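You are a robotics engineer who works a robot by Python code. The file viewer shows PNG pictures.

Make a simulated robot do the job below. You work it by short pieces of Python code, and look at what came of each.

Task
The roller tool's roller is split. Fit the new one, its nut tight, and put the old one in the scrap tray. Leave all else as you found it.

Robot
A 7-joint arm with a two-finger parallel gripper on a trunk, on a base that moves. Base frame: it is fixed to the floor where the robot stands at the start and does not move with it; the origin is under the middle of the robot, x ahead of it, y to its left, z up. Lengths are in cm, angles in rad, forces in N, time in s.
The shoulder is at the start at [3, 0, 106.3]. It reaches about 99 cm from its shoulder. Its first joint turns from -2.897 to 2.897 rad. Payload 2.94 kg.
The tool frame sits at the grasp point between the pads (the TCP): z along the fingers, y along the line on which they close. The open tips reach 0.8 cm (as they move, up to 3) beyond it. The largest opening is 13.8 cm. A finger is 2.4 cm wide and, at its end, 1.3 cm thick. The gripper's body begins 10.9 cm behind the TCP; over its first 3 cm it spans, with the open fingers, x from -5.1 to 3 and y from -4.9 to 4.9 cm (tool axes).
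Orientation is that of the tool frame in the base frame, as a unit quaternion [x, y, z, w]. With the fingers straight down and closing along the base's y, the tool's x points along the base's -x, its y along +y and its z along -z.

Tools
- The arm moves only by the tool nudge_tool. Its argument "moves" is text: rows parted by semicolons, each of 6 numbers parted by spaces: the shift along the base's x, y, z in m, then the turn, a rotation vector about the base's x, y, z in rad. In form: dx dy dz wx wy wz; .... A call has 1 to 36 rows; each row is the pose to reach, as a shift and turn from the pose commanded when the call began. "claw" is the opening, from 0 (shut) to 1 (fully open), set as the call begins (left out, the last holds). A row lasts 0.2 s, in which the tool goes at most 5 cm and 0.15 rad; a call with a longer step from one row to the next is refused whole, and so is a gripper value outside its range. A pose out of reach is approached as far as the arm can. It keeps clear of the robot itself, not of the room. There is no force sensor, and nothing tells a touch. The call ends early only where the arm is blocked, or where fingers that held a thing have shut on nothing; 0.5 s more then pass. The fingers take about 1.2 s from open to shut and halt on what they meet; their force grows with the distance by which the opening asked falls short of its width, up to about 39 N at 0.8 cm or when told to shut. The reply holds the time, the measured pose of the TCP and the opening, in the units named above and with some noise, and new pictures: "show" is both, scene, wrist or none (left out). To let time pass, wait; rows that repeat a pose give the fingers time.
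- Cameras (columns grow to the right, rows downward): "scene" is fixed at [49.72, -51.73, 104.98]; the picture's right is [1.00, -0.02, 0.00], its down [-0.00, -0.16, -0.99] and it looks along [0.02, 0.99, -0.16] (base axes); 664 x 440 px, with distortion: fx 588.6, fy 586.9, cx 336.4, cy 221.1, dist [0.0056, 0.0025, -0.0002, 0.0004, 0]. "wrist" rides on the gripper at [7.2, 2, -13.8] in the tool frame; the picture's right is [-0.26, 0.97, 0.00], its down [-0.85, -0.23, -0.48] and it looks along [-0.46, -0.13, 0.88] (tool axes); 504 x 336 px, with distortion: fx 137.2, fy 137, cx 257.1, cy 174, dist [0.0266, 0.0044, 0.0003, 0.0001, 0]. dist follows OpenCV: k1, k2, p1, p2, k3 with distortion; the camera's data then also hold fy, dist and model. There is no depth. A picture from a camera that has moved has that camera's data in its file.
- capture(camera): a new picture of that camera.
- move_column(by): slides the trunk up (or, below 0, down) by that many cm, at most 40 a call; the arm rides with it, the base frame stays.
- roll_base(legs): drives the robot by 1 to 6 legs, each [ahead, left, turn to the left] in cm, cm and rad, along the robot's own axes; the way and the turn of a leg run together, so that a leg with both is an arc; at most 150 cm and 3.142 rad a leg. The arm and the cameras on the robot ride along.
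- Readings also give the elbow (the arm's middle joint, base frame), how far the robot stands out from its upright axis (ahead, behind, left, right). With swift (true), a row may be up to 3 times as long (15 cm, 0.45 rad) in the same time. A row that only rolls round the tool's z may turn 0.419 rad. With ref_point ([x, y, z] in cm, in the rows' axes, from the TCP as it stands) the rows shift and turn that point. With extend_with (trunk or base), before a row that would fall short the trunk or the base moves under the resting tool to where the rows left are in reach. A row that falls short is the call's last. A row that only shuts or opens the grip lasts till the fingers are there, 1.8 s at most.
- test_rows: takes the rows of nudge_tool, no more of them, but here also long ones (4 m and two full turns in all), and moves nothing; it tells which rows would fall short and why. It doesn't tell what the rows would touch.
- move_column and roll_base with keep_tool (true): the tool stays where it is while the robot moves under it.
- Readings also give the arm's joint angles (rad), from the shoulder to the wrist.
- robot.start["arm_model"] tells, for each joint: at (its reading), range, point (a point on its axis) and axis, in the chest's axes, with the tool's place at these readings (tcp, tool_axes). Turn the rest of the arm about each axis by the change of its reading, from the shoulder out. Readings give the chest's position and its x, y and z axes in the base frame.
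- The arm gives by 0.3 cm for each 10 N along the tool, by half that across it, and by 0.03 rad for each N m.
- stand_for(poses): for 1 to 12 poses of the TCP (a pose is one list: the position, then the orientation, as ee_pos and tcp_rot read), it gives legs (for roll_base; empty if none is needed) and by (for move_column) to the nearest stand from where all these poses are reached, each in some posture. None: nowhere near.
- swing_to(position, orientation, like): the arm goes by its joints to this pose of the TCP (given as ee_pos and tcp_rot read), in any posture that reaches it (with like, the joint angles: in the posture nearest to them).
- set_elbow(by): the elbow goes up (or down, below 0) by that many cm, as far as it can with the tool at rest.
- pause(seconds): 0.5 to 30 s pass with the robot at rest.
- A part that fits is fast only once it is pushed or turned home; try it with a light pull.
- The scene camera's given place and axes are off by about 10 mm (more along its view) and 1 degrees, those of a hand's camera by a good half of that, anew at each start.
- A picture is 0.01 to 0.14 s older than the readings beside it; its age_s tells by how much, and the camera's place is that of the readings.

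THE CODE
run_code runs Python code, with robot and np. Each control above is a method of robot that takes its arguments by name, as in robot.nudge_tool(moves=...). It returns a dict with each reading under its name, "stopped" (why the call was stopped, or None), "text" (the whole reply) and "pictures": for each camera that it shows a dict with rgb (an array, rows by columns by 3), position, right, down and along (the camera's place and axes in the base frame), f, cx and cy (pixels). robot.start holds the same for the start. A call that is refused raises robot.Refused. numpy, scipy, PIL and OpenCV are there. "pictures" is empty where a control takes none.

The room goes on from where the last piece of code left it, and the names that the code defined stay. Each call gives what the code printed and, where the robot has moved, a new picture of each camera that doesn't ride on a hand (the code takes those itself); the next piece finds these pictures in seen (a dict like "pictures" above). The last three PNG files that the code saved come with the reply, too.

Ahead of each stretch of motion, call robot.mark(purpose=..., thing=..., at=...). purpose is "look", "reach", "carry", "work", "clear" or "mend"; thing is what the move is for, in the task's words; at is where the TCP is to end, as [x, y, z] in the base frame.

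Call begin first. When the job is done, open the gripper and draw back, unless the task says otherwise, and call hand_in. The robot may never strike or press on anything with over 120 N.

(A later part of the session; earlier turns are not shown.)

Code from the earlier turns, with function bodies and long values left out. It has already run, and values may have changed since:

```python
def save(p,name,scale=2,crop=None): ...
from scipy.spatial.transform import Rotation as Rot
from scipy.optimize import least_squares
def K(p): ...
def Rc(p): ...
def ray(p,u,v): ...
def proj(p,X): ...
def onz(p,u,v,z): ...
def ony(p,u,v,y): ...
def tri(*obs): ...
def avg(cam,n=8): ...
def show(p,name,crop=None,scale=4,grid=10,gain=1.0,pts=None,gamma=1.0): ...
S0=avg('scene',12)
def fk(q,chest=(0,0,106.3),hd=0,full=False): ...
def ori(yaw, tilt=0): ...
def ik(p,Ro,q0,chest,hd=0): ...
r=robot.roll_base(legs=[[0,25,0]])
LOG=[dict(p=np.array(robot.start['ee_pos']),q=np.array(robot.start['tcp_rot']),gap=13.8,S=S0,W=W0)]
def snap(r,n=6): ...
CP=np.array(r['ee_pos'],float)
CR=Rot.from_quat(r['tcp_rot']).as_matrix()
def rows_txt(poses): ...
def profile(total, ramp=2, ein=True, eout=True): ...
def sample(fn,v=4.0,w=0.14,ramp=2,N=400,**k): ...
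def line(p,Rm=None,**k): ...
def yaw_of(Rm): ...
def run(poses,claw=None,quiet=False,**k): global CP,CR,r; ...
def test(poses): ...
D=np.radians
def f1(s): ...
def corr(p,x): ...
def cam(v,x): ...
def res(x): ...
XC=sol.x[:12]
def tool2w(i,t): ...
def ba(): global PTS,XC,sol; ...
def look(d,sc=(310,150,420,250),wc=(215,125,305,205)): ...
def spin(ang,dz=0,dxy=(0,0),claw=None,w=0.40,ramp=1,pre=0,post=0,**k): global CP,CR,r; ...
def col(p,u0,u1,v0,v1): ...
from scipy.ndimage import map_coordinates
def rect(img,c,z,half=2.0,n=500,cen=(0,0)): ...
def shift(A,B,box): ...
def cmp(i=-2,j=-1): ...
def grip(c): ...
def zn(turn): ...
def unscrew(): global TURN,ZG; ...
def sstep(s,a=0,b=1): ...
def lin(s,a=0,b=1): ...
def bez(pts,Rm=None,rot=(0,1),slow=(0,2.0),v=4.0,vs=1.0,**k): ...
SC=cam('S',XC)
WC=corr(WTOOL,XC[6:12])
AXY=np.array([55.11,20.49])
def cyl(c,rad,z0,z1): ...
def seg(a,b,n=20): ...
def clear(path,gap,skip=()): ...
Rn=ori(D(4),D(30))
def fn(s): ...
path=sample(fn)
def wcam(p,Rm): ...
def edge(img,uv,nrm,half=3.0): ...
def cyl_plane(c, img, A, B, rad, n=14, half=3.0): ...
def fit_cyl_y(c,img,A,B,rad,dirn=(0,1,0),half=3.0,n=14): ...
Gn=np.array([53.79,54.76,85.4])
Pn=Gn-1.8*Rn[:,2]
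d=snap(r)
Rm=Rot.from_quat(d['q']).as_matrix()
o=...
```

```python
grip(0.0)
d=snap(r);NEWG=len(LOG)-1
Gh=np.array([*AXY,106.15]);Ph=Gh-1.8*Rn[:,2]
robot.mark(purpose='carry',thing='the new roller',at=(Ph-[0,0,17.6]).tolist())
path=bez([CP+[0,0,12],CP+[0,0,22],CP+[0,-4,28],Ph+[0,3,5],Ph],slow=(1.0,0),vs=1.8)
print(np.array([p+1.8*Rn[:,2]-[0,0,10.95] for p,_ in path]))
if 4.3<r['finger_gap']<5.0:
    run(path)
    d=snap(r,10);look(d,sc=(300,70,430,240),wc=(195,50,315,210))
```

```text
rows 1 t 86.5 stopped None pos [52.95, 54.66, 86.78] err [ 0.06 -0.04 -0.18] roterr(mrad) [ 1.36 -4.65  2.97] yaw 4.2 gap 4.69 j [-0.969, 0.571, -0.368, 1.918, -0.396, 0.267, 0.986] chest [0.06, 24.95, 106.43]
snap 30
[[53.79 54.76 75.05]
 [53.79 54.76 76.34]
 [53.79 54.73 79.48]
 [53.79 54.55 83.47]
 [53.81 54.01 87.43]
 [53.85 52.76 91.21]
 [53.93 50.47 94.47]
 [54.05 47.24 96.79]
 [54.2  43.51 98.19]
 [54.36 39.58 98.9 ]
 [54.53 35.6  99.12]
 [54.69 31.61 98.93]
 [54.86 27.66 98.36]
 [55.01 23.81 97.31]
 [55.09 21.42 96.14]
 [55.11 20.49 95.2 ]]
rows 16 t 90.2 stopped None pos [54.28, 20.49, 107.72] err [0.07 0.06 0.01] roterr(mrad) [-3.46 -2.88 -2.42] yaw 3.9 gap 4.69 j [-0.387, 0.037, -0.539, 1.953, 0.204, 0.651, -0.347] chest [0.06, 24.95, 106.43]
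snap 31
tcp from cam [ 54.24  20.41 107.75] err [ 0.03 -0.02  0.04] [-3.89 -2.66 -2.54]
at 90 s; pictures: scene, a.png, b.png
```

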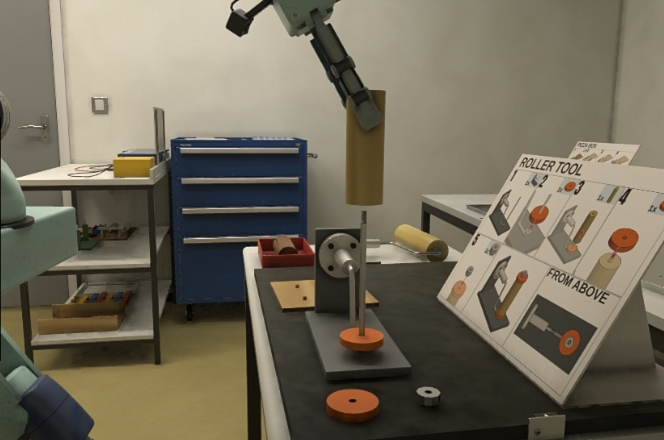

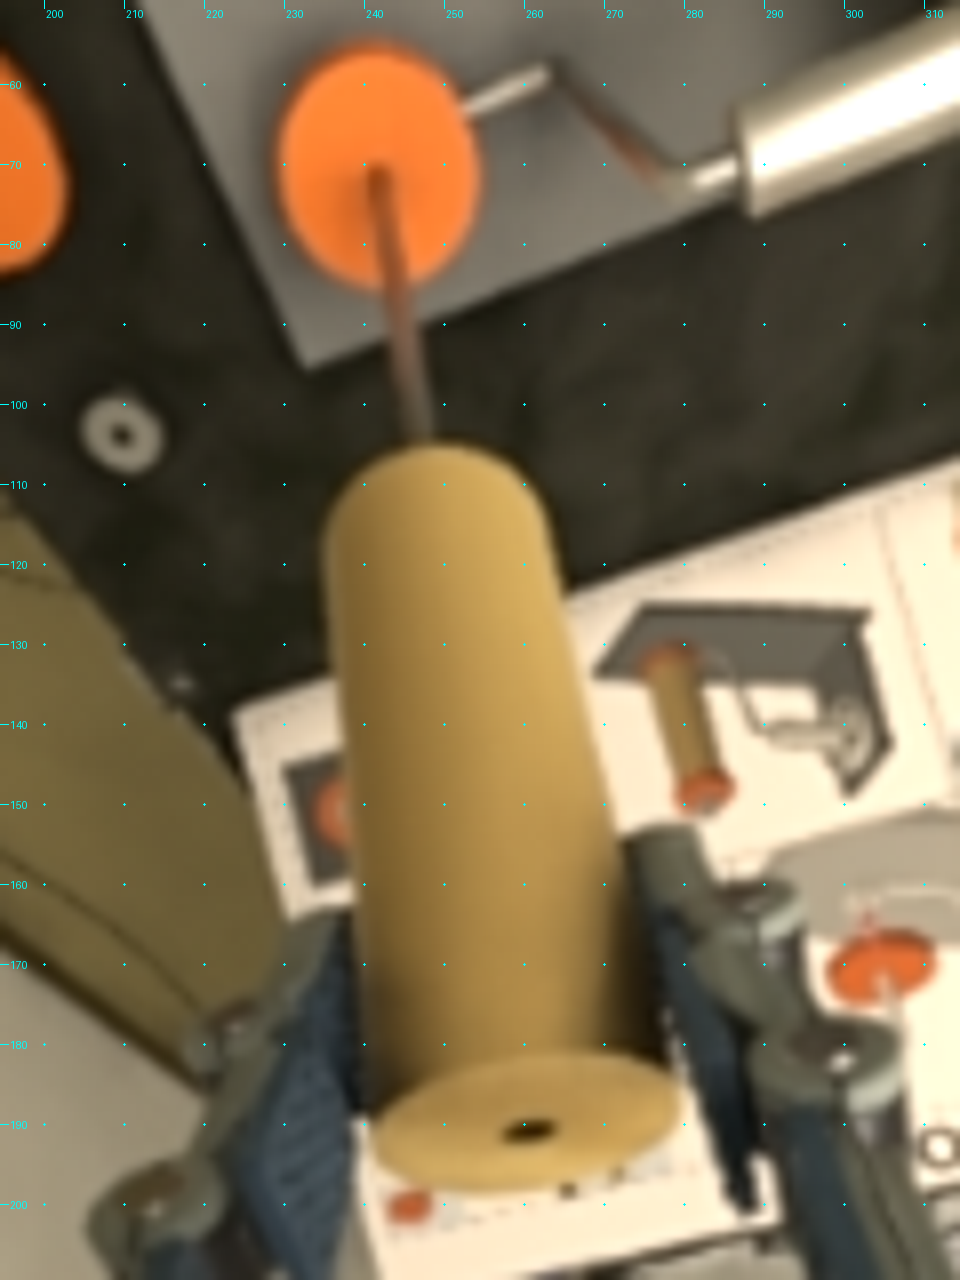

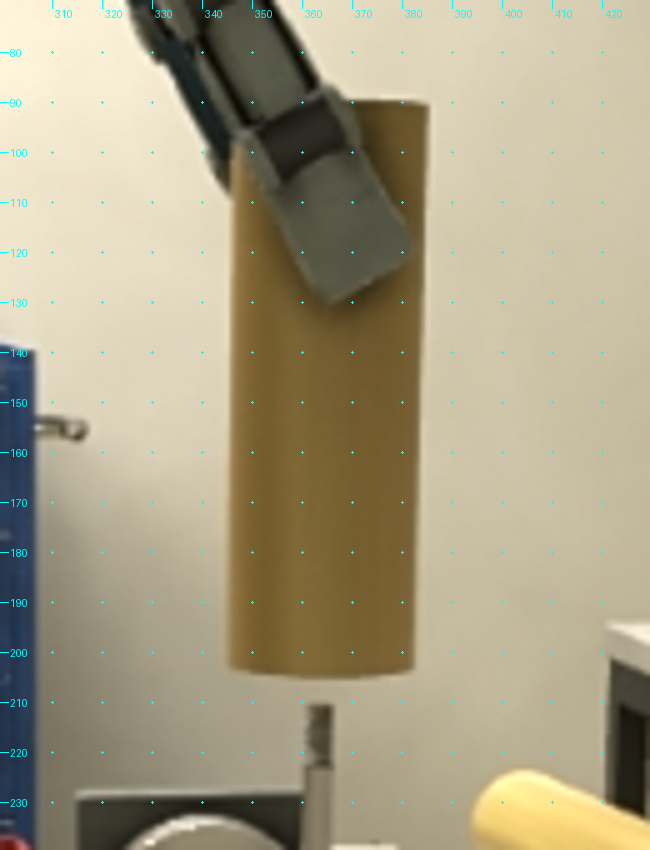

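```python
np.set_printoptions(precision=3)
ax_s=fit_cyl_y(SC,LOG[28]['S']['rgb'],[55.12,20.5,78.8],[55.14,20.5,94],.33,dirn=(1,0,0),half=1.8,n=40);print('axle scene',ax_s[:4])
print('old on axle scene',fit_cyl_y(SC,S0['rgb'],[55.12,20.5,79],[55.14,20.5,90.5],2.33,dirn=(1,0,0),n=30)[:4])
def meas_roller(d,zb):
    o=fit_cyl_y(SC,d['S']['rgb'],[55.15,20.5,zb+.5],[55.15,20.5,zb+11],2.33,dirn=(1,0,0),n=30);print('roller scene',o[:4])
    c=wcam(CP,CR)
    a=fit_cyl_y(c,d['W']['rgb'],[55.13,20.4,78.5],[55.13,20.4,zb-4.6],.33,half=1.6,n=30);print('axle wrist',a[:4])
    b=fit_cyl_y(c,d['W']['rgb'],[55.13,20.5,zb+.3],[55.13,20.5,zb+8],2.33,n=30,half=2.2);print('roller wrist',b[:4])
    show(d['W'],'a.png',(215,50,295,170),scale=10,pts=np.vstack([a[4],b[4]]))
    return c
c=meas_roller(d,95.2)
def onx(p,u,v,x):
    o,dd=ray(p,u,v); return o+dd*(x-o[0])/dd[0]
print('top hole',onx(c,260.6,190.8,55.15))
def fit_circle(c,img,cen,rad,angs,half=2.5,fixr=False):
    x=np.array([cen[0],cen[1],rad])
    for it in range(3):
        P=lambda rr:proj(c,np.c_[x[0]+rr*np.cos(angs),x[1]+rr*np.sin(angs),np.full(len(angs),cen[2])])
        uv=P(x[2]);nr=P(x[2]+.1)-uv;nr/=np.linalg.norm(nr,axis=1)[:,None]
        pts=np.array([edge(img,u,n_,half)[0] for u,n_ in zip(uv,nr)]);Q=np.array([onz(c,*u,cen[2]) for u in pts])
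        s=least_squares(lambda y:np.r_[np.hypot(Q[:,0]-y[0],Q[:,1]-y[1])-y[2],(y[2]-rad)*(100 if fixr else 0)],x,loss='soft_l1',f_scale=.03);x=s.x
    return x,round(s.fun.std(),3),pts
print('low cap',fit_circle(c,d['W']['rgb'],(55.1,20.4,77.6),2.85,D(np.r_[20:75:5,105:340:5]))[:2])
print('roller bottom',fit_circle(c,d['W']['rgb'],(55.1,20.5,95.2),2.35,D(np.r_[100:261:5]))[:2])
for v in (92,96,100,102): print(v,d['W']['rgb'][v,239:253].mean(1).round(0))
```

```text
axle scene (array([55.101, 20.5  , 78.8  ]), array([55.165, 20.5  , 94.   ]), np.float64(0.382), np.float64(0.061))
old on axle scene (array([55.026, 20.5  , 79.   ]), array([55.167, 20.5  , 90.5  ]), np.float64(2.358), np.float64(0.052))
roller scene (array([55.185, 20.5  , 95.7  ]), array([ 55.221,  20.5  , 106.2  ]), np.float64(2.374), np.float64(0.014))
axle wrist (array([55.13 , 20.569, 78.5  ]), array([55.13 , 20.619, 90.6  ]), np.float64(0.369), np.float64(0.041))
roller wrist (array([55.13 , 20.521, 95.5  ]), array([ 55.13 ,  20.471, 103.2  ]), np.float64(2.418), np.float64(0.087))
top hole [ 55.15   20.519 109.259]
low cap (array([55.201, 20.644,  2.942]), np.float64(0.035))
roller bottom (array([55.304, 20.525,  2.463]), np.float64(0.009))
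92 [89. 84. 76. 62. 60. 72. 80. 80. 57. 32. 27. 29. 29. 29.]
96 [24. 25. 26. 28. 36. 54. 68. 73. 67. 41. 25. 27. 29. 30.]
100 [35. 35. 34. 34. 33. 36. 50. 62. 68. 60. 40. 34. 34. 35.]
102 [34. 34. 34. 33. 32. 34. 46. 56. 64. 64. 45. 37. 35. 35.]
at 90 s; pictures: a.png
```

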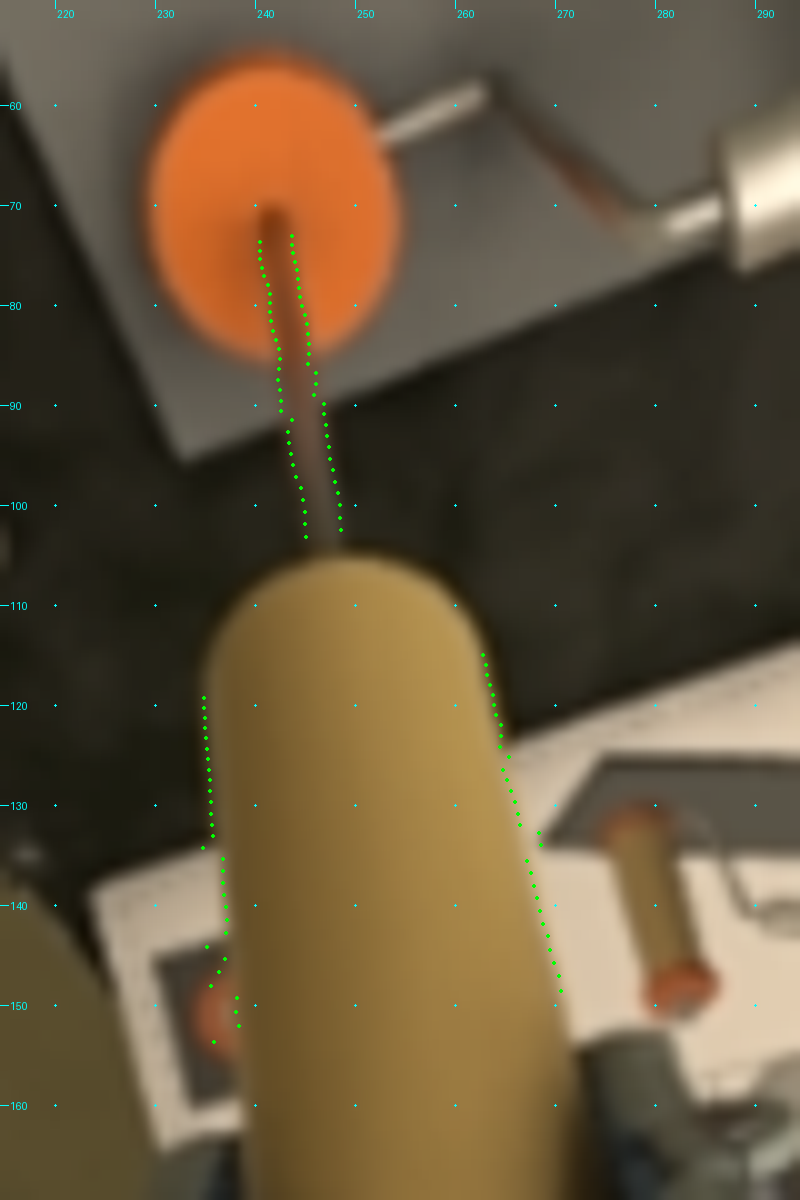

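```python
run(line(CP+[-0.02,0.09,-0.6],v=.4,ramp=0))
d=snap(r,10);c=meas_roller(d,94.6)
print('low cap',fit_circle(c,d['W']['rgb'],(55.1,20.5,77.6),2.85,D(np.r_[20:75:5,105:340:5]))[:2])
print('roller bottom',fit_circle(c,d['W']['rgb'],(55.1,20.5,94.6),2.35,D(np.r_[100:261:5]))[:2])
show(d['S'],'b.png',(335,185,395,235),scale=14,gain=1.3)
```

```text
rows 2 t 91.0 stopped None pos [54.11, 20.49, 106.99] err [-0.082 -0.027 -0.119] roterr(mrad) [ 6.71  -2.528 -1.768] yaw 3.9 gap 4.69 j [-0.38, 0.044, -0.539, 1.967, 0.23, 0.635, -0.372] chest [0.08, 24.95, 106.43]
snap 32
roller scene (array([55.117, 20.5  , 95.1  ]), array([ 55.152,  20.5  , 105.6  ]), np.float64(2.365), np.float64(0.01))
axle wrist (array([55.13 , 20.358, 78.5  ]), array([55.13 , 20.511, 90.   ]), np.float64(0.391), np.float64(0.049))
roller wrist (array([55.13 , 20.601, 94.9  ]), array([ 55.13 ,  20.596, 102.6  ]), np.float64(2.409), np.float64(0.072))
low cap (array([55.301, 20.421,  2.95 ]), np.float64(0.034))
roller bottom (array([55.275, 20.617,  2.455]), np.float64(0.009))
at 91 s; pictures: scene, a.png, b.png
```

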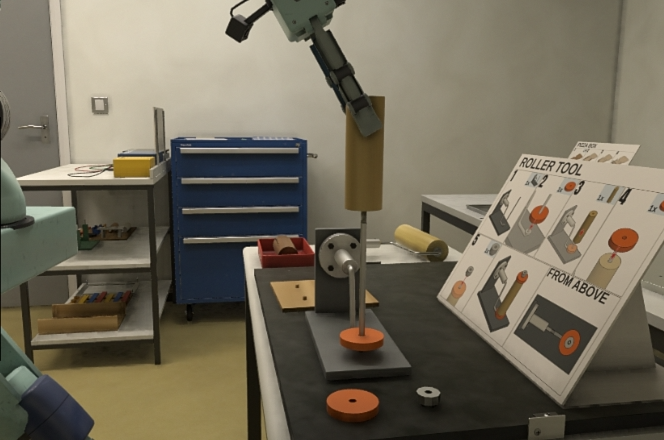

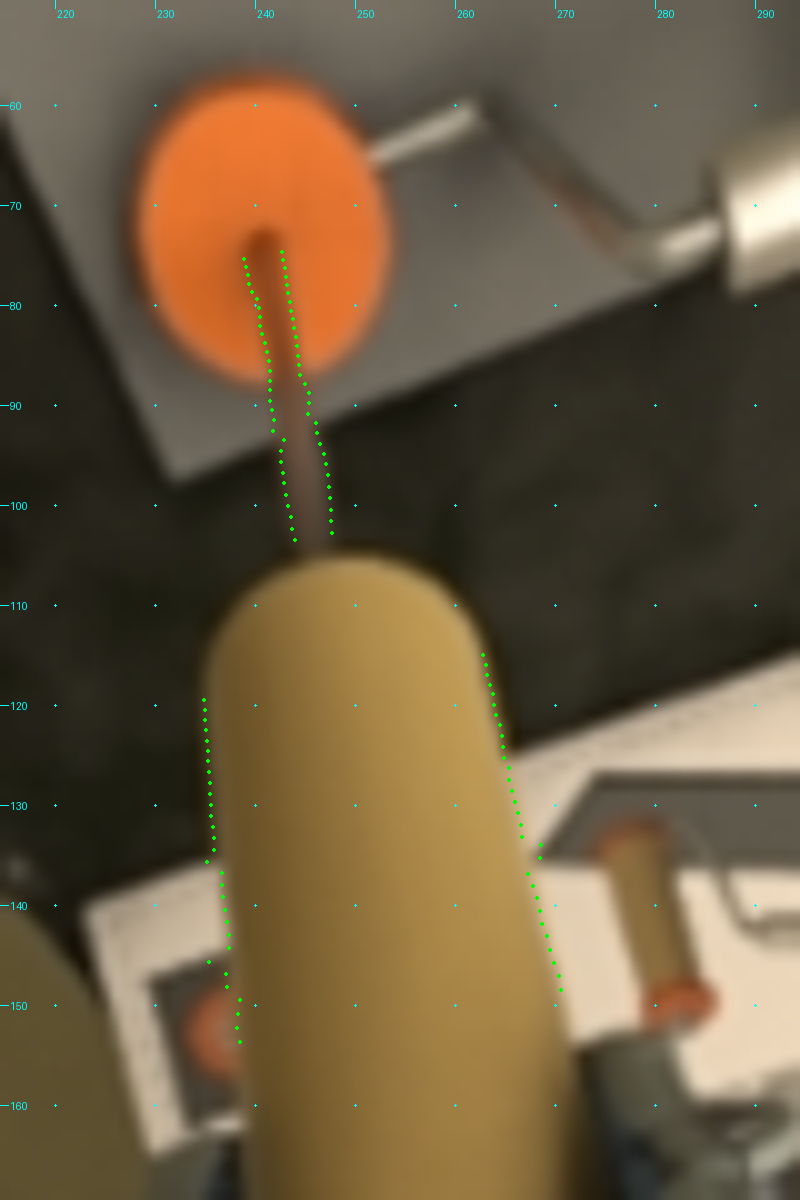

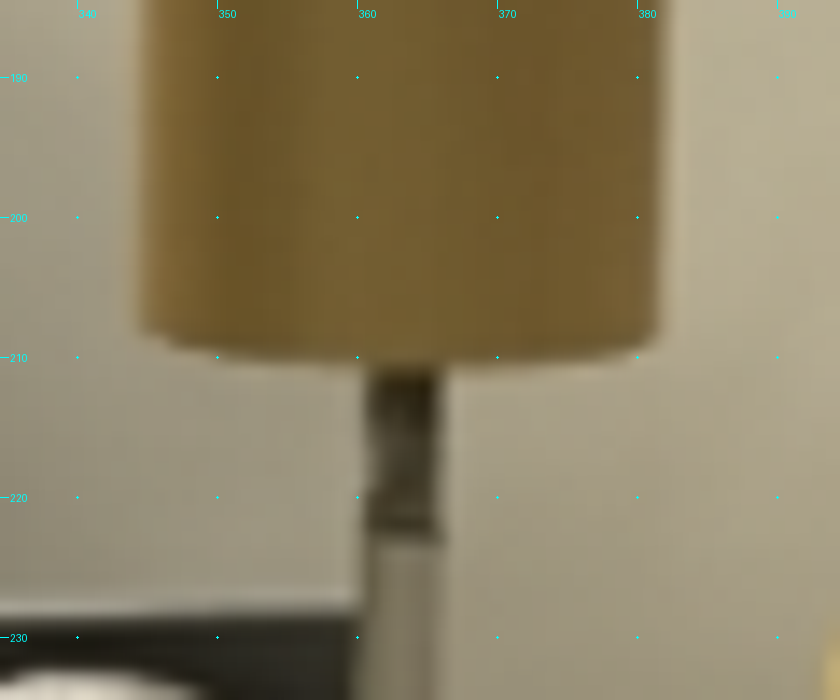

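```python
run(line(CP+[0.03,-0.025,-0.8],v=.3,ramp=0))
d=snap(r,8);print('roller end moved px',shift(LOG[-2]['S'],d['S'],(368,198,388,213)),'finger',shift(LOG[-2]['S'],d['S'],(335,85,390,140)),'in hand',shift(LOG[-2]['W'],d['W'],(245,178,277,198)));c=meas_roller(d,93.8)
show(d['S'],'b.png',(335,185,395,235),scale=14,gain=1.3)
```

```text
rows 3 t 91.9 stopped None pos [54.31, 20.54, 106.24] err [ 0.088  0.048 -0.069] roterr(mrad) [ 4.262 -2.613 -0.355] yaw 4.0 gap 4.69 j [-0.377, 0.054, -0.538, 1.977, 0.246, 0.616, -0.387] chest [0.07, 24.95, 106.43]
snap 33
roller end moved px [0.337 5.593] finger [0.546 6.008] in hand [-0.061  0.027]
roller scene (array([55.185, 20.5  , 94.3  ]), array([ 55.225,  20.5  , 104.8  ]), np.float64(2.368), np.float64(0.017))
axle wrist (array([55.13 , 20.414, 78.5  ]), array([55.13 , 20.527, 89.2  ]), np.float64(0.39), np.float64(0.042))
roller wrist (array([55.13 , 20.585, 94.1  ]), array([ 55.13,  20.57, 101.8 ]), np.float64(2.411), np.float64(0.075))
at 92 s; pictures: scene, a.png, b.png
```

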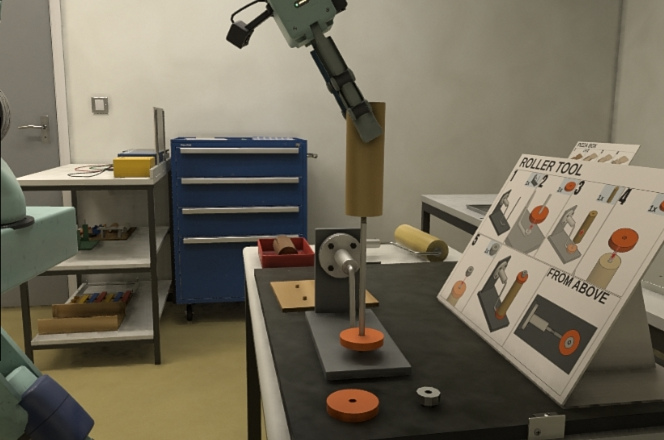

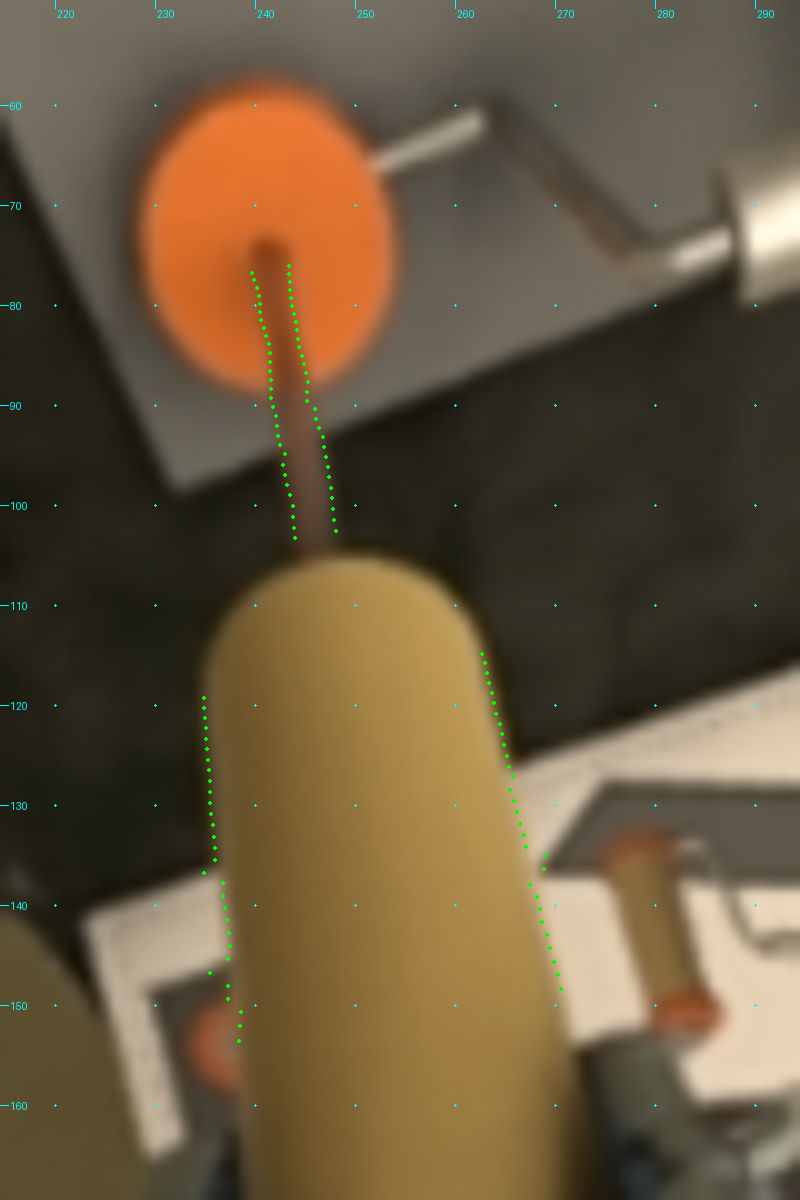

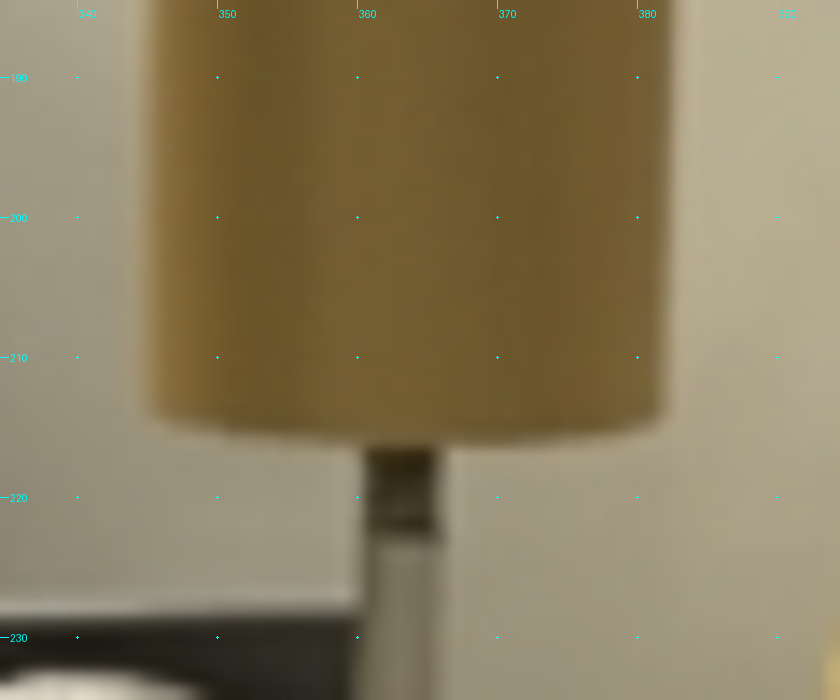

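```python
z0=CP[2]
run(line(CP+[0,0,-2.0],v=.7,ramp=0))
if r['ee_pos'][2]-CP[2]<0.3:
    run(bez([np.array([CP[0]-0.02,CP[1],z0-16.3])],v=1.6,vs=.6,slow=(0,.8),ramp=1))
d=snap(r,8);print('in hand',shift(LOG[-2]['W'],d['W'],(266,178,282,198)),'stand',shift(S0,d['S'],(318,355,418,383)))
look(d,sc=(300,180,430,370),wc=(205,90,315,230))
show(np.hstack([LOG[i]['S']['rgb'][200:360,330:395] for i in (21,-1)]),'c.png',scale=7,grid=0,gain=1.4)
```

```text
rows 3 t 92.8 stopped None pos [54.24, 20.41, 105.03] err [ 0.018 -0.082  0.721] roterr(mrad) [  3.72  -12.812  -4.755] yaw 3.7 gap 4.69 j [-0.367, 0.065, -0.532, 2.011, 0.284, 0.567, -0.426] chest [-0.14, 25.0, 106.41]
snap 34
in hand [0.027 0.302] stand [0.037 0.032]
tcp from cam [ 54.187  20.489 105.165] err [-0.036 -0.003  0.856] [  4.367 -15.025  -2.023]
at 93 s; pictures: scene, a.png, b.png, c.png
```

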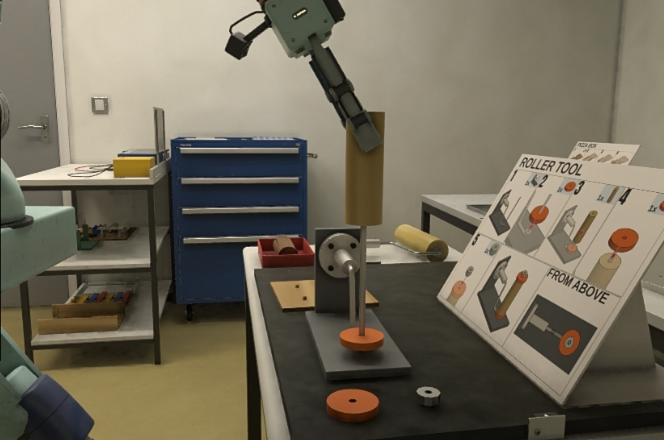

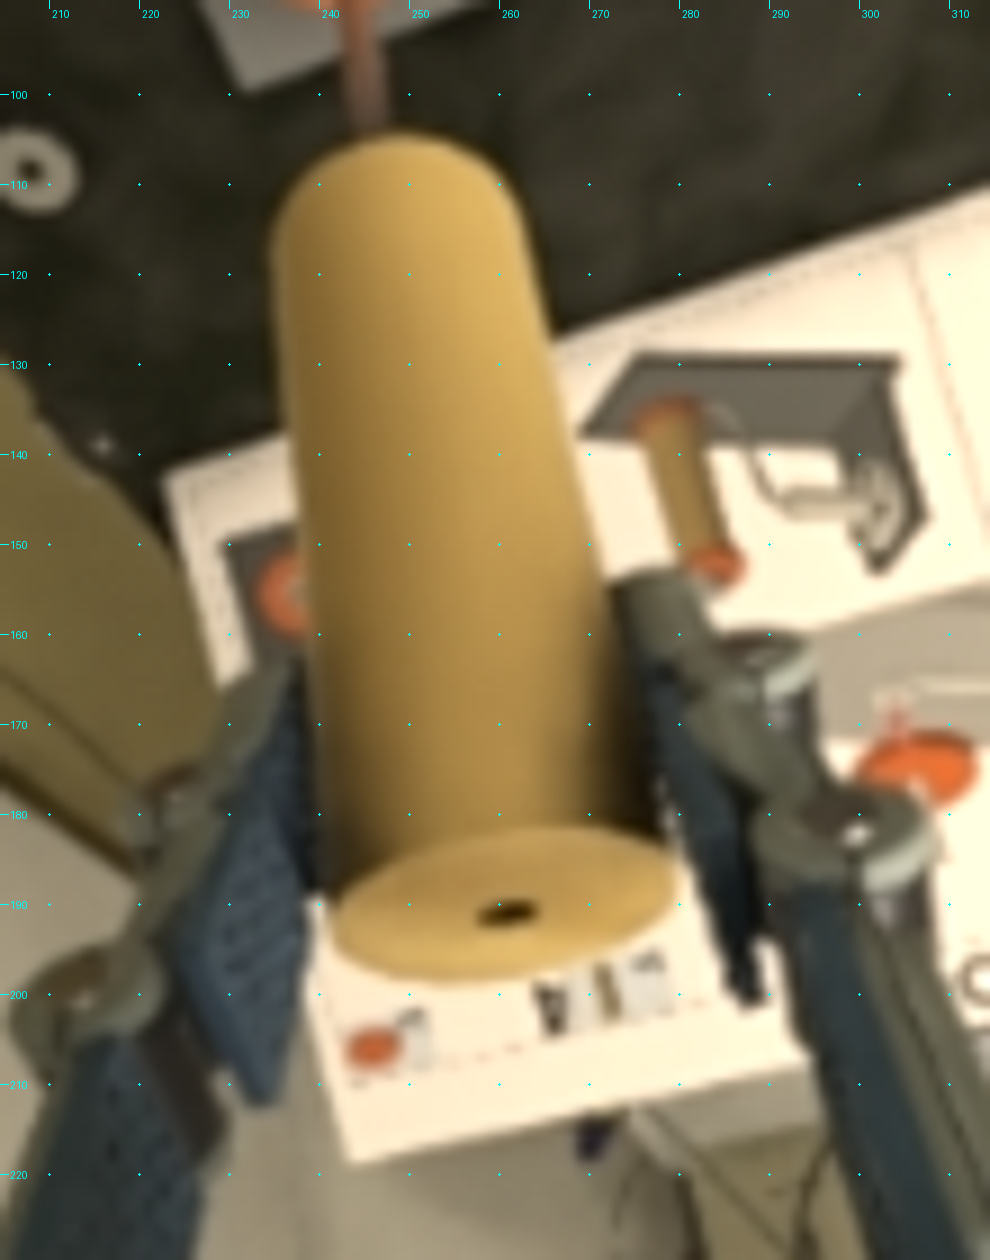

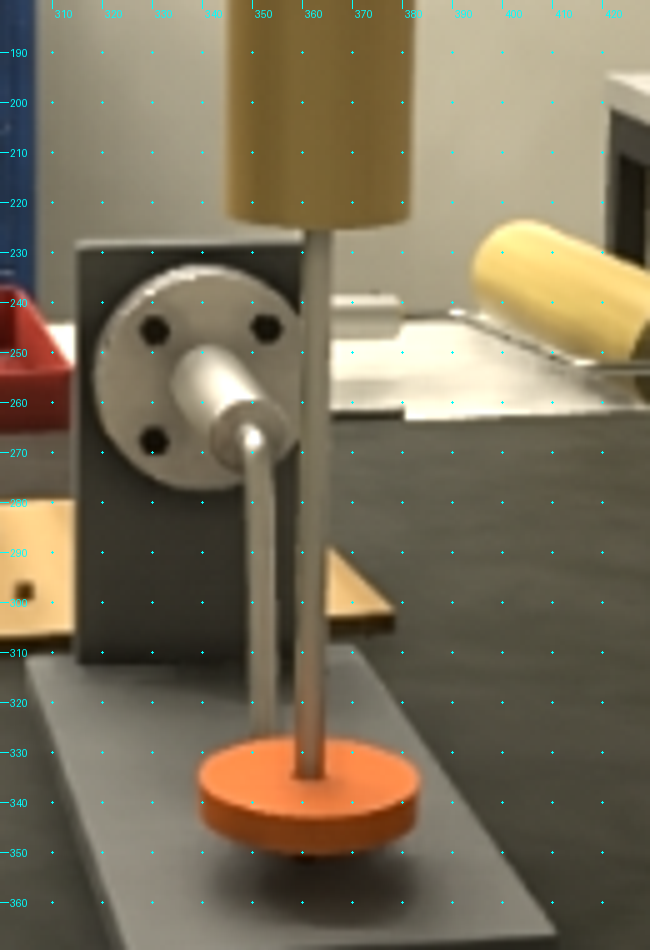

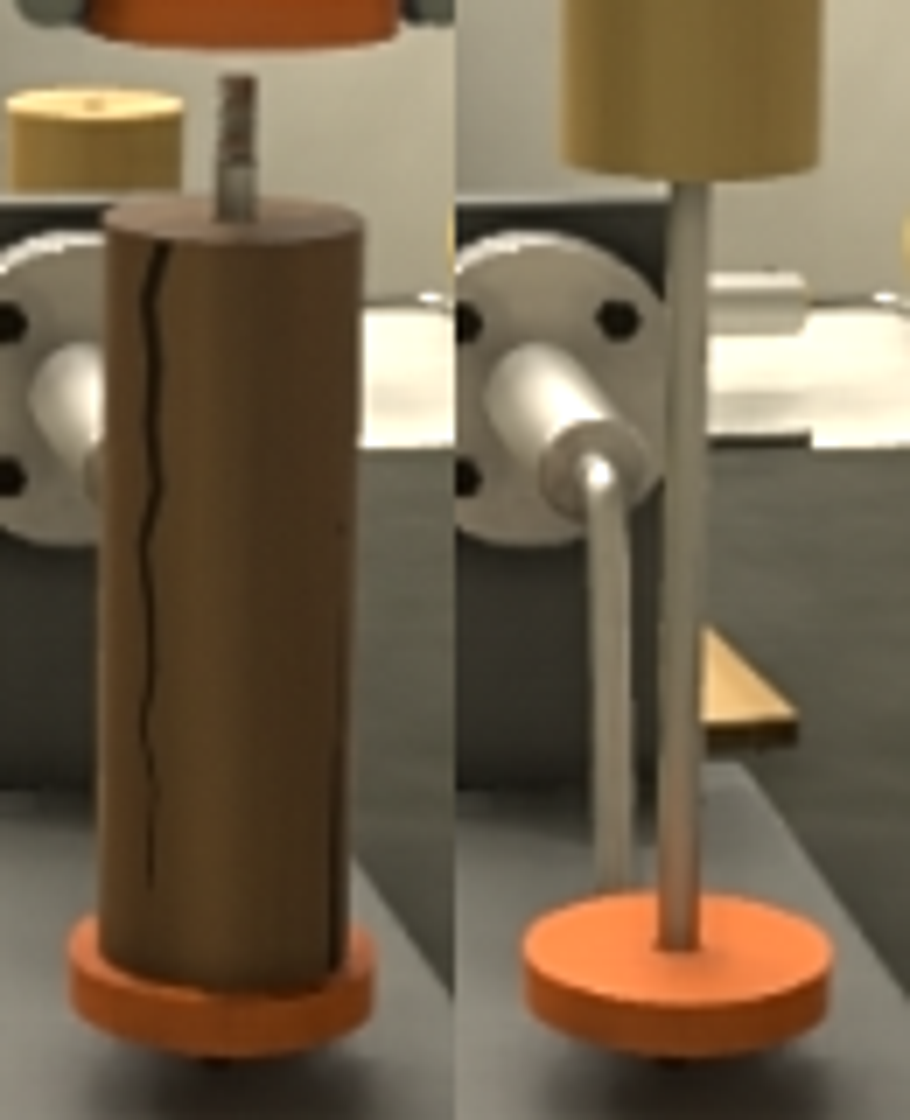

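```python
c=meas_roller(d,92.7)
print('roller bottom',fit_circle(c,d['W']['rgb'],(55.1,20.5,91.8),2.35,D(np.r_[100:261:5]))[:2])
a=fit_cyl_y(c,d['W']['rgb'],[55.13,20.4,78],[55.13,20.5,87],.35,half=1.6,n=40);print(a[:4])
print('axle scene',fit_cyl_y(SC,LOG[31]['S']['rgb'],[55.15,20.5,92.1],[55.15,20.5,92.6],.38,dirn=(1,0,0),half=2,n=10)[:4])
print('thread scene',fit_cyl_y(SC,LOG[31]['S']['rgb'],[55.15,20.5,92.9],[55.15,20.5,94.1],.32,dirn=(1,0,0),half=2,n=20)[:4])
for v in (214,218,225): print(v,LOG[31]['S']['rgb'][v,357:370].mean(1).round(0))
print(d['S']['rgb'][219,341:349,2].round(0),d['S']['rgb'][219,378:386,2].round(0))
```

```text
roller scene (array([55.166, 20.5  , 93.2  ]), array([ 55.177,  20.5  , 103.7  ]), np.float64(2.362), np.float64(0.017))
axle wrist (array([55.13 , 20.355, 78.5  ]), array([55.13 , 20.479, 88.1  ]), np.float64(0.381), np.float64(0.073))
roller wrist (array([55.13 , 20.536, 93.   ]), array([ 55.13 ,  20.602, 100.7  ]), np.float64(2.392), np.float64(0.07))
roller bottom (array([55.209, 20.566,  2.457]), np.float64(0.014))
(array([55.13 , 20.365, 78.   ]), array([55.13 , 20.439, 87.   ]), np.float64(0.37), np.float64(0.07))
axle scene (array([55.155, 20.5  , 92.1  ]), array([55.182, 20.5  , 92.6  ]), np.float64(0.386), np.float64(0.006))
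thread scene (array([55.213, 20.5  , 92.9  ]), array([55.207, 20.5  , 94.1  ]), np.float64(0.293), np.float64(0.045))
214 [113. 114. 114. 117. 100.  60.  48.  43.  43.  79. 119. 119. 118.]
218 [113. 113. 114. 110.  81.  56.  51.  48.  50.  86. 116. 116. 115.]
225 [111. 111. 112.  97.  72.  81.  87.  86.  86.  95. 110. 110. 110.]
[94. 94. 91. 84. 66. 50. 42. 38.] [ 38.  40.  43.  54.  85. 102. 103. 104.]
at 93 s; pictures: a.png
```

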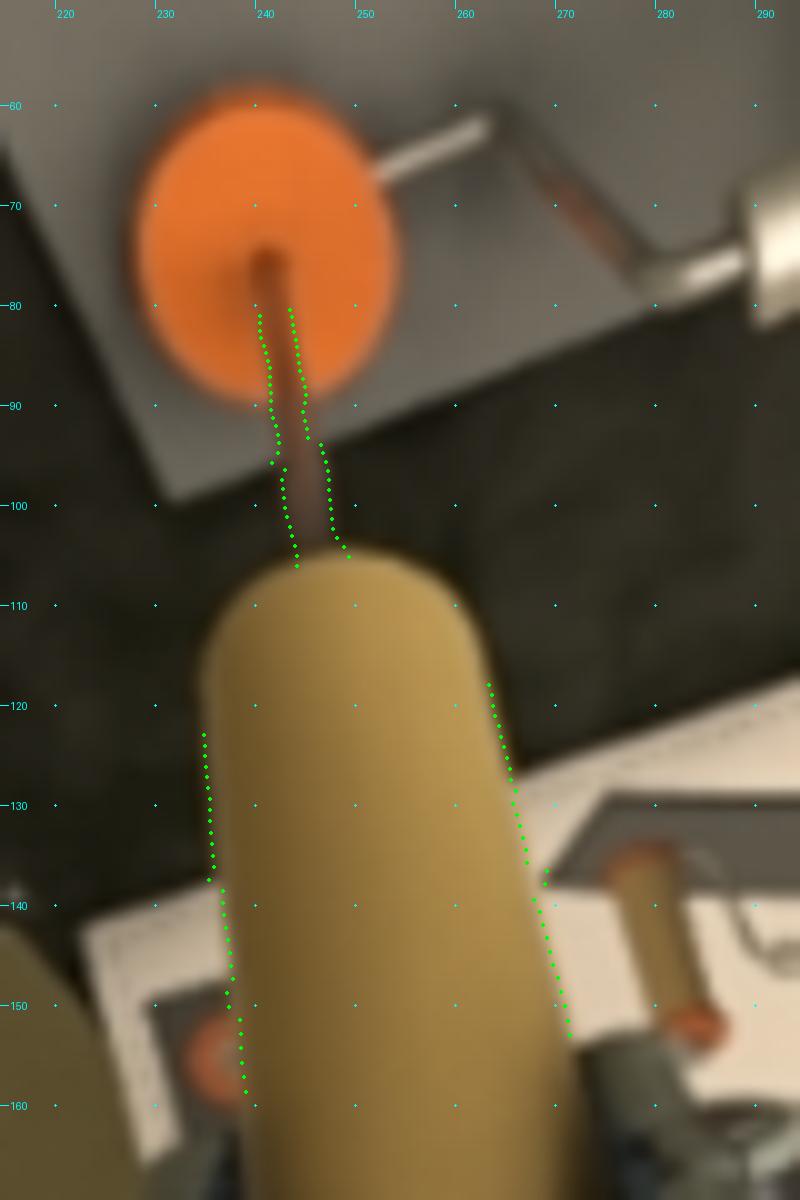

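```python
robot.mark(purpose='mend',thing='the new roller',at=(CP+[0,-0.07,1.0]).tolist())
run(line(CP+[-0.01,-0.07,1.05],v=.6,ramp=0))
d=snap(r,10);c=meas_roller(d,92.85)
print('roller bottom',fit_circle(c,d['W']['rgb'],(55.1,20.5,92.85),2.35,D(np.r_[100:261:5]))[:2])
print('low cap',fit_circle(c,d['W']['rgb'],(55.1,20.5,77.6),2.85,D(np.r_[20:75:5,105:340:5]))[:2])
```

```text
rows 2 t 93.6 stopped None pos [54.16, 20.36, 105.39] err [-0.052 -0.062  0.031] roterr(mrad) [ 4.713 -0.665 -2.268] yaw 3.9 gap 4.69 j [-0.367, 0.063, -0.534, 1.995, 0.269, 0.595, -0.41] chest [0.16, 25.0, 106.32]
snap 35
roller scene (array([55.139, 20.5  , 93.35 ]), array([ 55.153,  20.5  , 103.85 ]), np.float64(2.368), np.float64(0.014))
axle wrist (array([55.13 , 20.422, 78.5  ]), array([55.13 , 20.531, 88.25 ]), np.float64(0.379), np.float64(0.041))
roller wrist (array([55.13 , 20.507, 93.15 ]), array([ 55.13 ,  20.515, 100.85 ]), np.float64(2.409), np.float64(0.06))
roller bottom (array([55.315, 20.521,  2.464]), np.float64(0.012))
low cap (array([55.286, 20.461,  2.938]), np.float64(0.027))
at 94 s; pictures: scene, a.png
```

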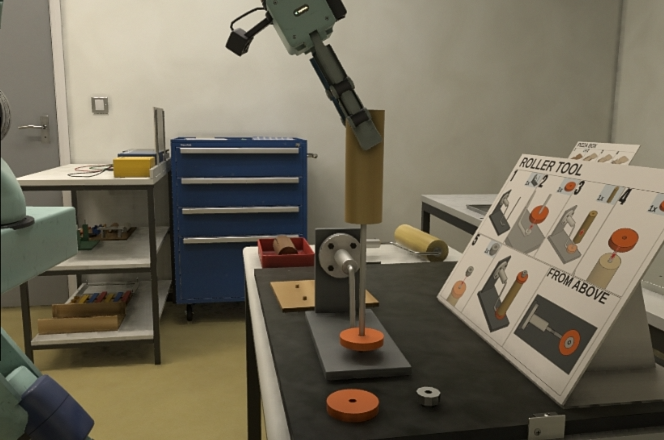

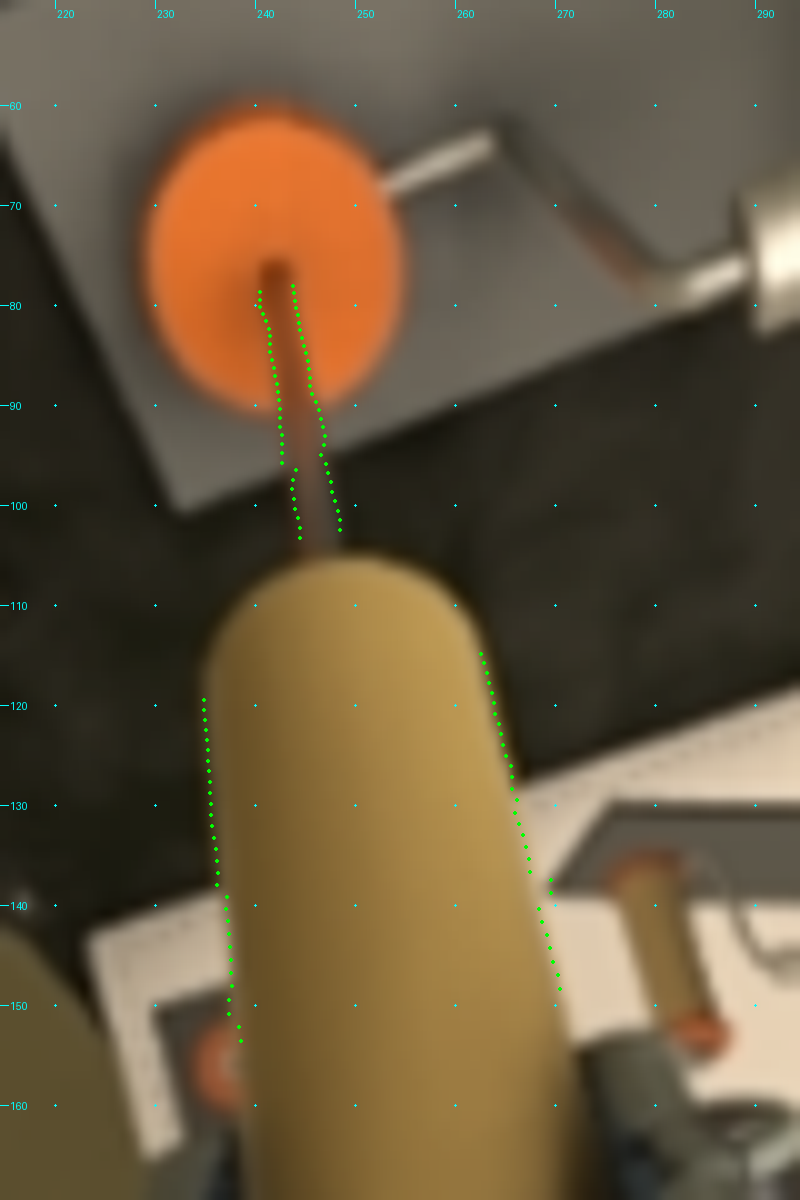

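```python
robot.mark(purpose='carry',thing='the new roller',at=[CP[0],CP[1],z0-16.3])
run(line(CP+[0.01,0.0,-0.65],v=.25,ramp=0))
d=snap(r,8);print('roller end moved px',shift(LOG[-2]['S'],d['S'],(368,212,388,226)));c=meas_roller(d,92.2)
```

```text
rows 3 t 94.6 stopped None pos [54.22, 20.39, 105.01] err [-0.002 -0.032  0.301] roterr(mrad) [ 2.916 -4.592 -2.82 ] yaw 3.8 gap 4.69 j [-0.367, 0.065, -0.531, 2.005, 0.274, 0.579, -0.415] chest [0.13, 24.91, 106.32]
snap 36
roller end moved px [-0.35   1.569]
roller scene (array([55.117, 20.5  , 92.7  ]), array([ 55.114,  20.5  , 103.2  ]), np.float64(2.36), np.float64(0.024))
axle wrist (array([55.13 , 20.396, 78.5  ]), array([55.13, 20.48, 87.6 ]), np.float64(0.383), np.float64(0.039))
roller wrist (array([55.13 , 20.492, 92.5  ]), array([ 55.13 ,  20.503, 100.2  ]), np.float64(2.41), np.float64(0.061))
at 95 s; pictures: scene, a.png
```

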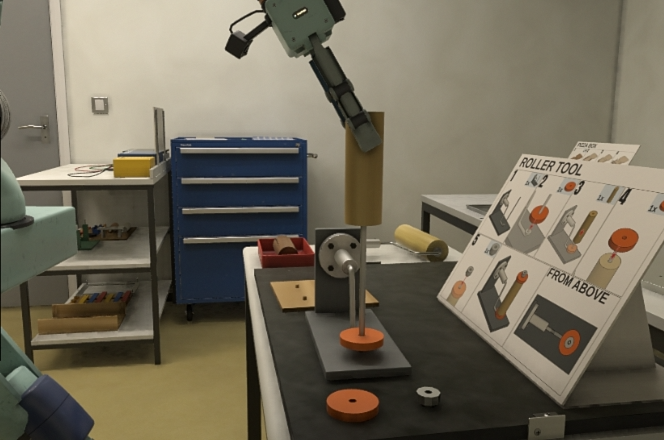

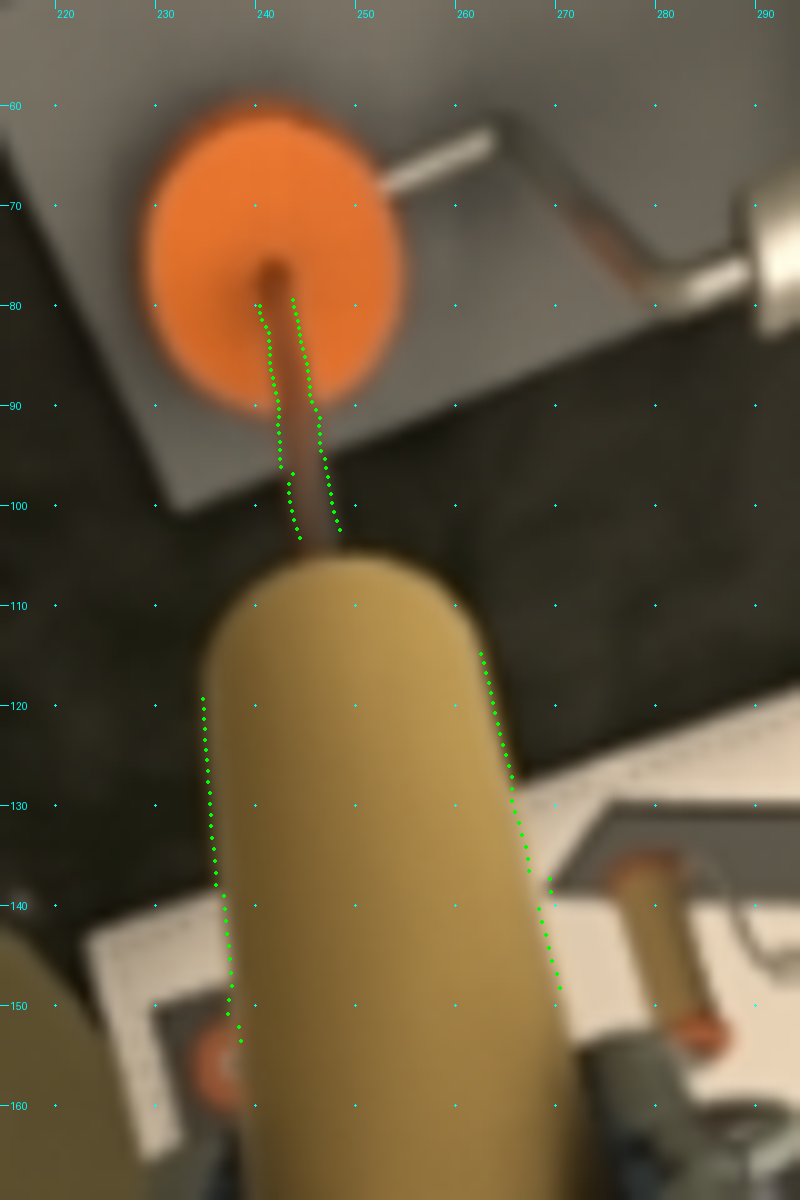

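```python
robot.mark(purpose='mend',thing='the new roller',at=(CP+[0.25,0,0.15]).tolist())
XY0=CP[:2].copy()
run([(CP+np.array(o),CR.copy()) for o in [(0.05,0,.2),(0.12,0,.2),(0.19,0,.2),(0.26,0,.18)]])
d=snap(r,8);print('roller end moved px',shift(LOG[-2]['S'],d['S'],(368,213,388,227)),shift(LOG[-2]['S'],d['S'],(372,105,392,122)));c=meas_roller(d,92.4)
```

```text
rows 4 t 95.9 stopped None pos [54.36, 20.37, 105.14] err [-0.122 -0.052  0.251] roterr(mrad) [ 4.713 -0.665 -2.268] yaw 3.9 gap 4.69 j [-0.363, 0.073, -0.531, 1.995, 0.279, 0.588, -0.419] chest [0.15, 24.92, 106.31]
snap 37
roller end moved px [0.179 0.078] [2.351 0.13 ]
roller scene (array([55.112, 20.5  , 92.9  ]), array([ 55.334,  20.5  , 103.4  ]), np.float64(2.364), np.float64(0.021))
axle wrist (array([55.13 , 20.327, 78.5  ]), array([55.13, 20.48, 87.8 ]), np.float64(0.385), np.float64(0.047))
roller wrist (array([55.13, 20.47, 92.7 ]), array([ 55.13 ,  20.516, 100.4  ]), np.float64(2.391), np.float64(0.06))
at 96 s; pictures: scene, a.png
```

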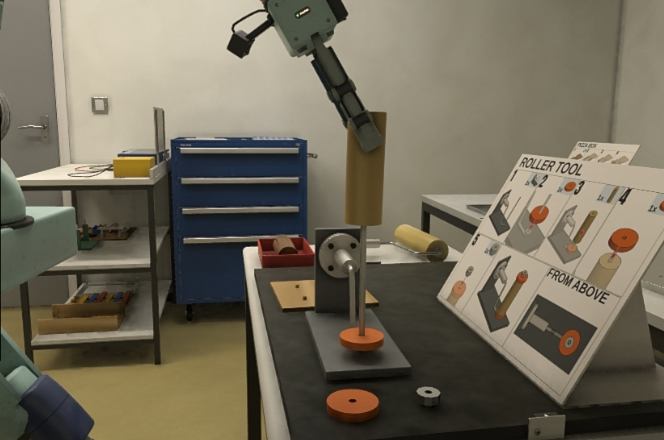

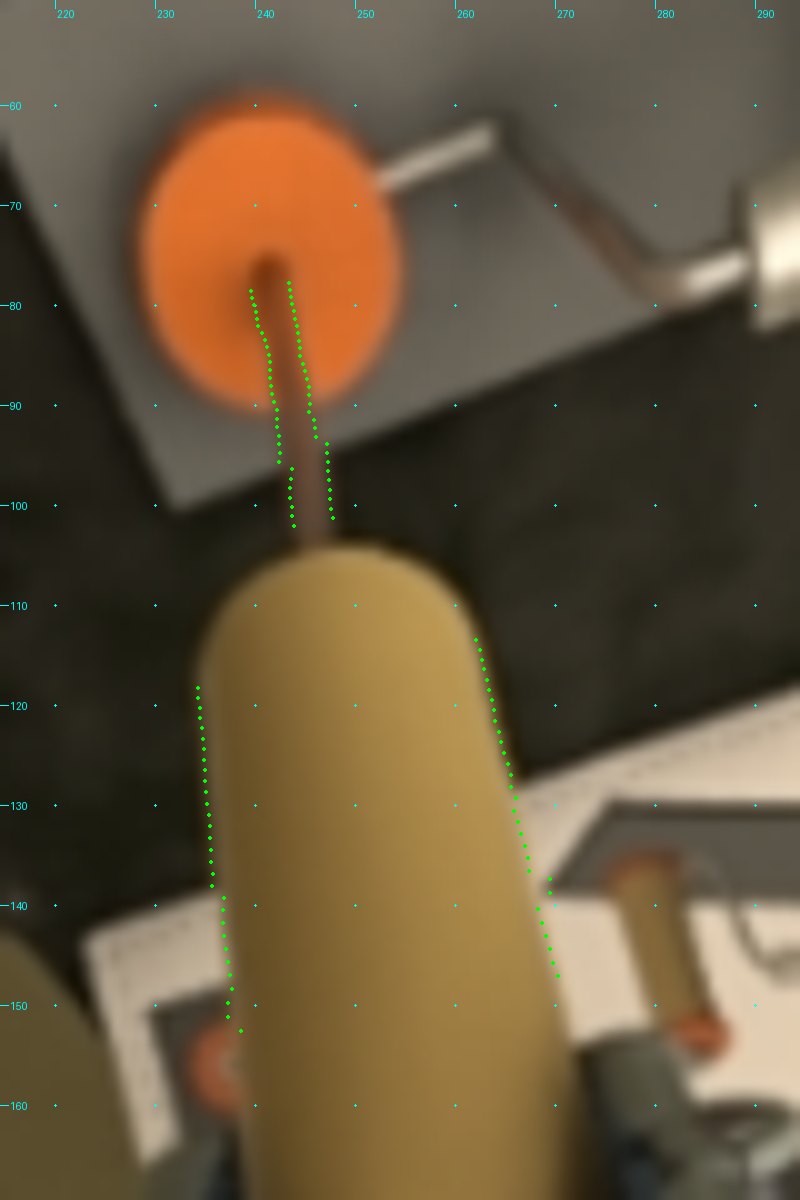

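```python
zz=CP[2]
run([(np.array([XY0[0]+0.06,XY0[1],zz]),CR.copy()),(np.array([XY0[0]+0.06,XY0[1],zz+0.42]),CR.copy())])
def mm(zb=92.8):
    global d,c
    d=snap(r,12);c=meas_roller(d,zb)
    b=fit_circle(c,d['W']['rgb'],(55.1,20.5,zb),2.35,D(np.r_[100:261:5]))[0]
    l=fit_circle(c,d['W']['rgb'],(55.1,20.5,77.6),2.85,D(np.r_[20:75:5,105:340:5]))[0]
    print('roller bottom',b,'low cap',l,'end v rel. to step',shift(LOG[36]['S'],d['S'],(368,213,388,227)))
mm()
```

```text
rows 2 t 96.4 stopped None pos [54.31, 20.35, 105.28] err [ 0.028 -0.072 -0.029] roterr(mrad) [ 2.849 -2.663 -2.803] yaw 3.8 gap 4.69 j [-0.367, 0.065, -0.531, 2.002, 0.271, 0.583, -0.412] chest [0.07, 24.89, 106.28]
snap 38
roller scene (array([55.113, 20.5  , 93.3  ]), array([ 55.234,  20.5  , 103.8  ]), np.float64(2.364), np.float64(0.018))
axle wrist (array([55.13 , 20.353, 78.5  ]), array([55.13 , 20.463, 88.2  ]), np.float64(0.386), np.float64(0.044))
roller wrist (array([55.13 , 20.476, 93.1  ]), array([ 55.13 ,  20.485, 100.8  ]), np.float64(2.415), np.float64(0.067))
roller bottom [55.246 20.48   2.457] low cap [55.278 20.415  2.949] end v rel. to step [0.029 0.045]
at 96 s; pictures: scene, a.png
```

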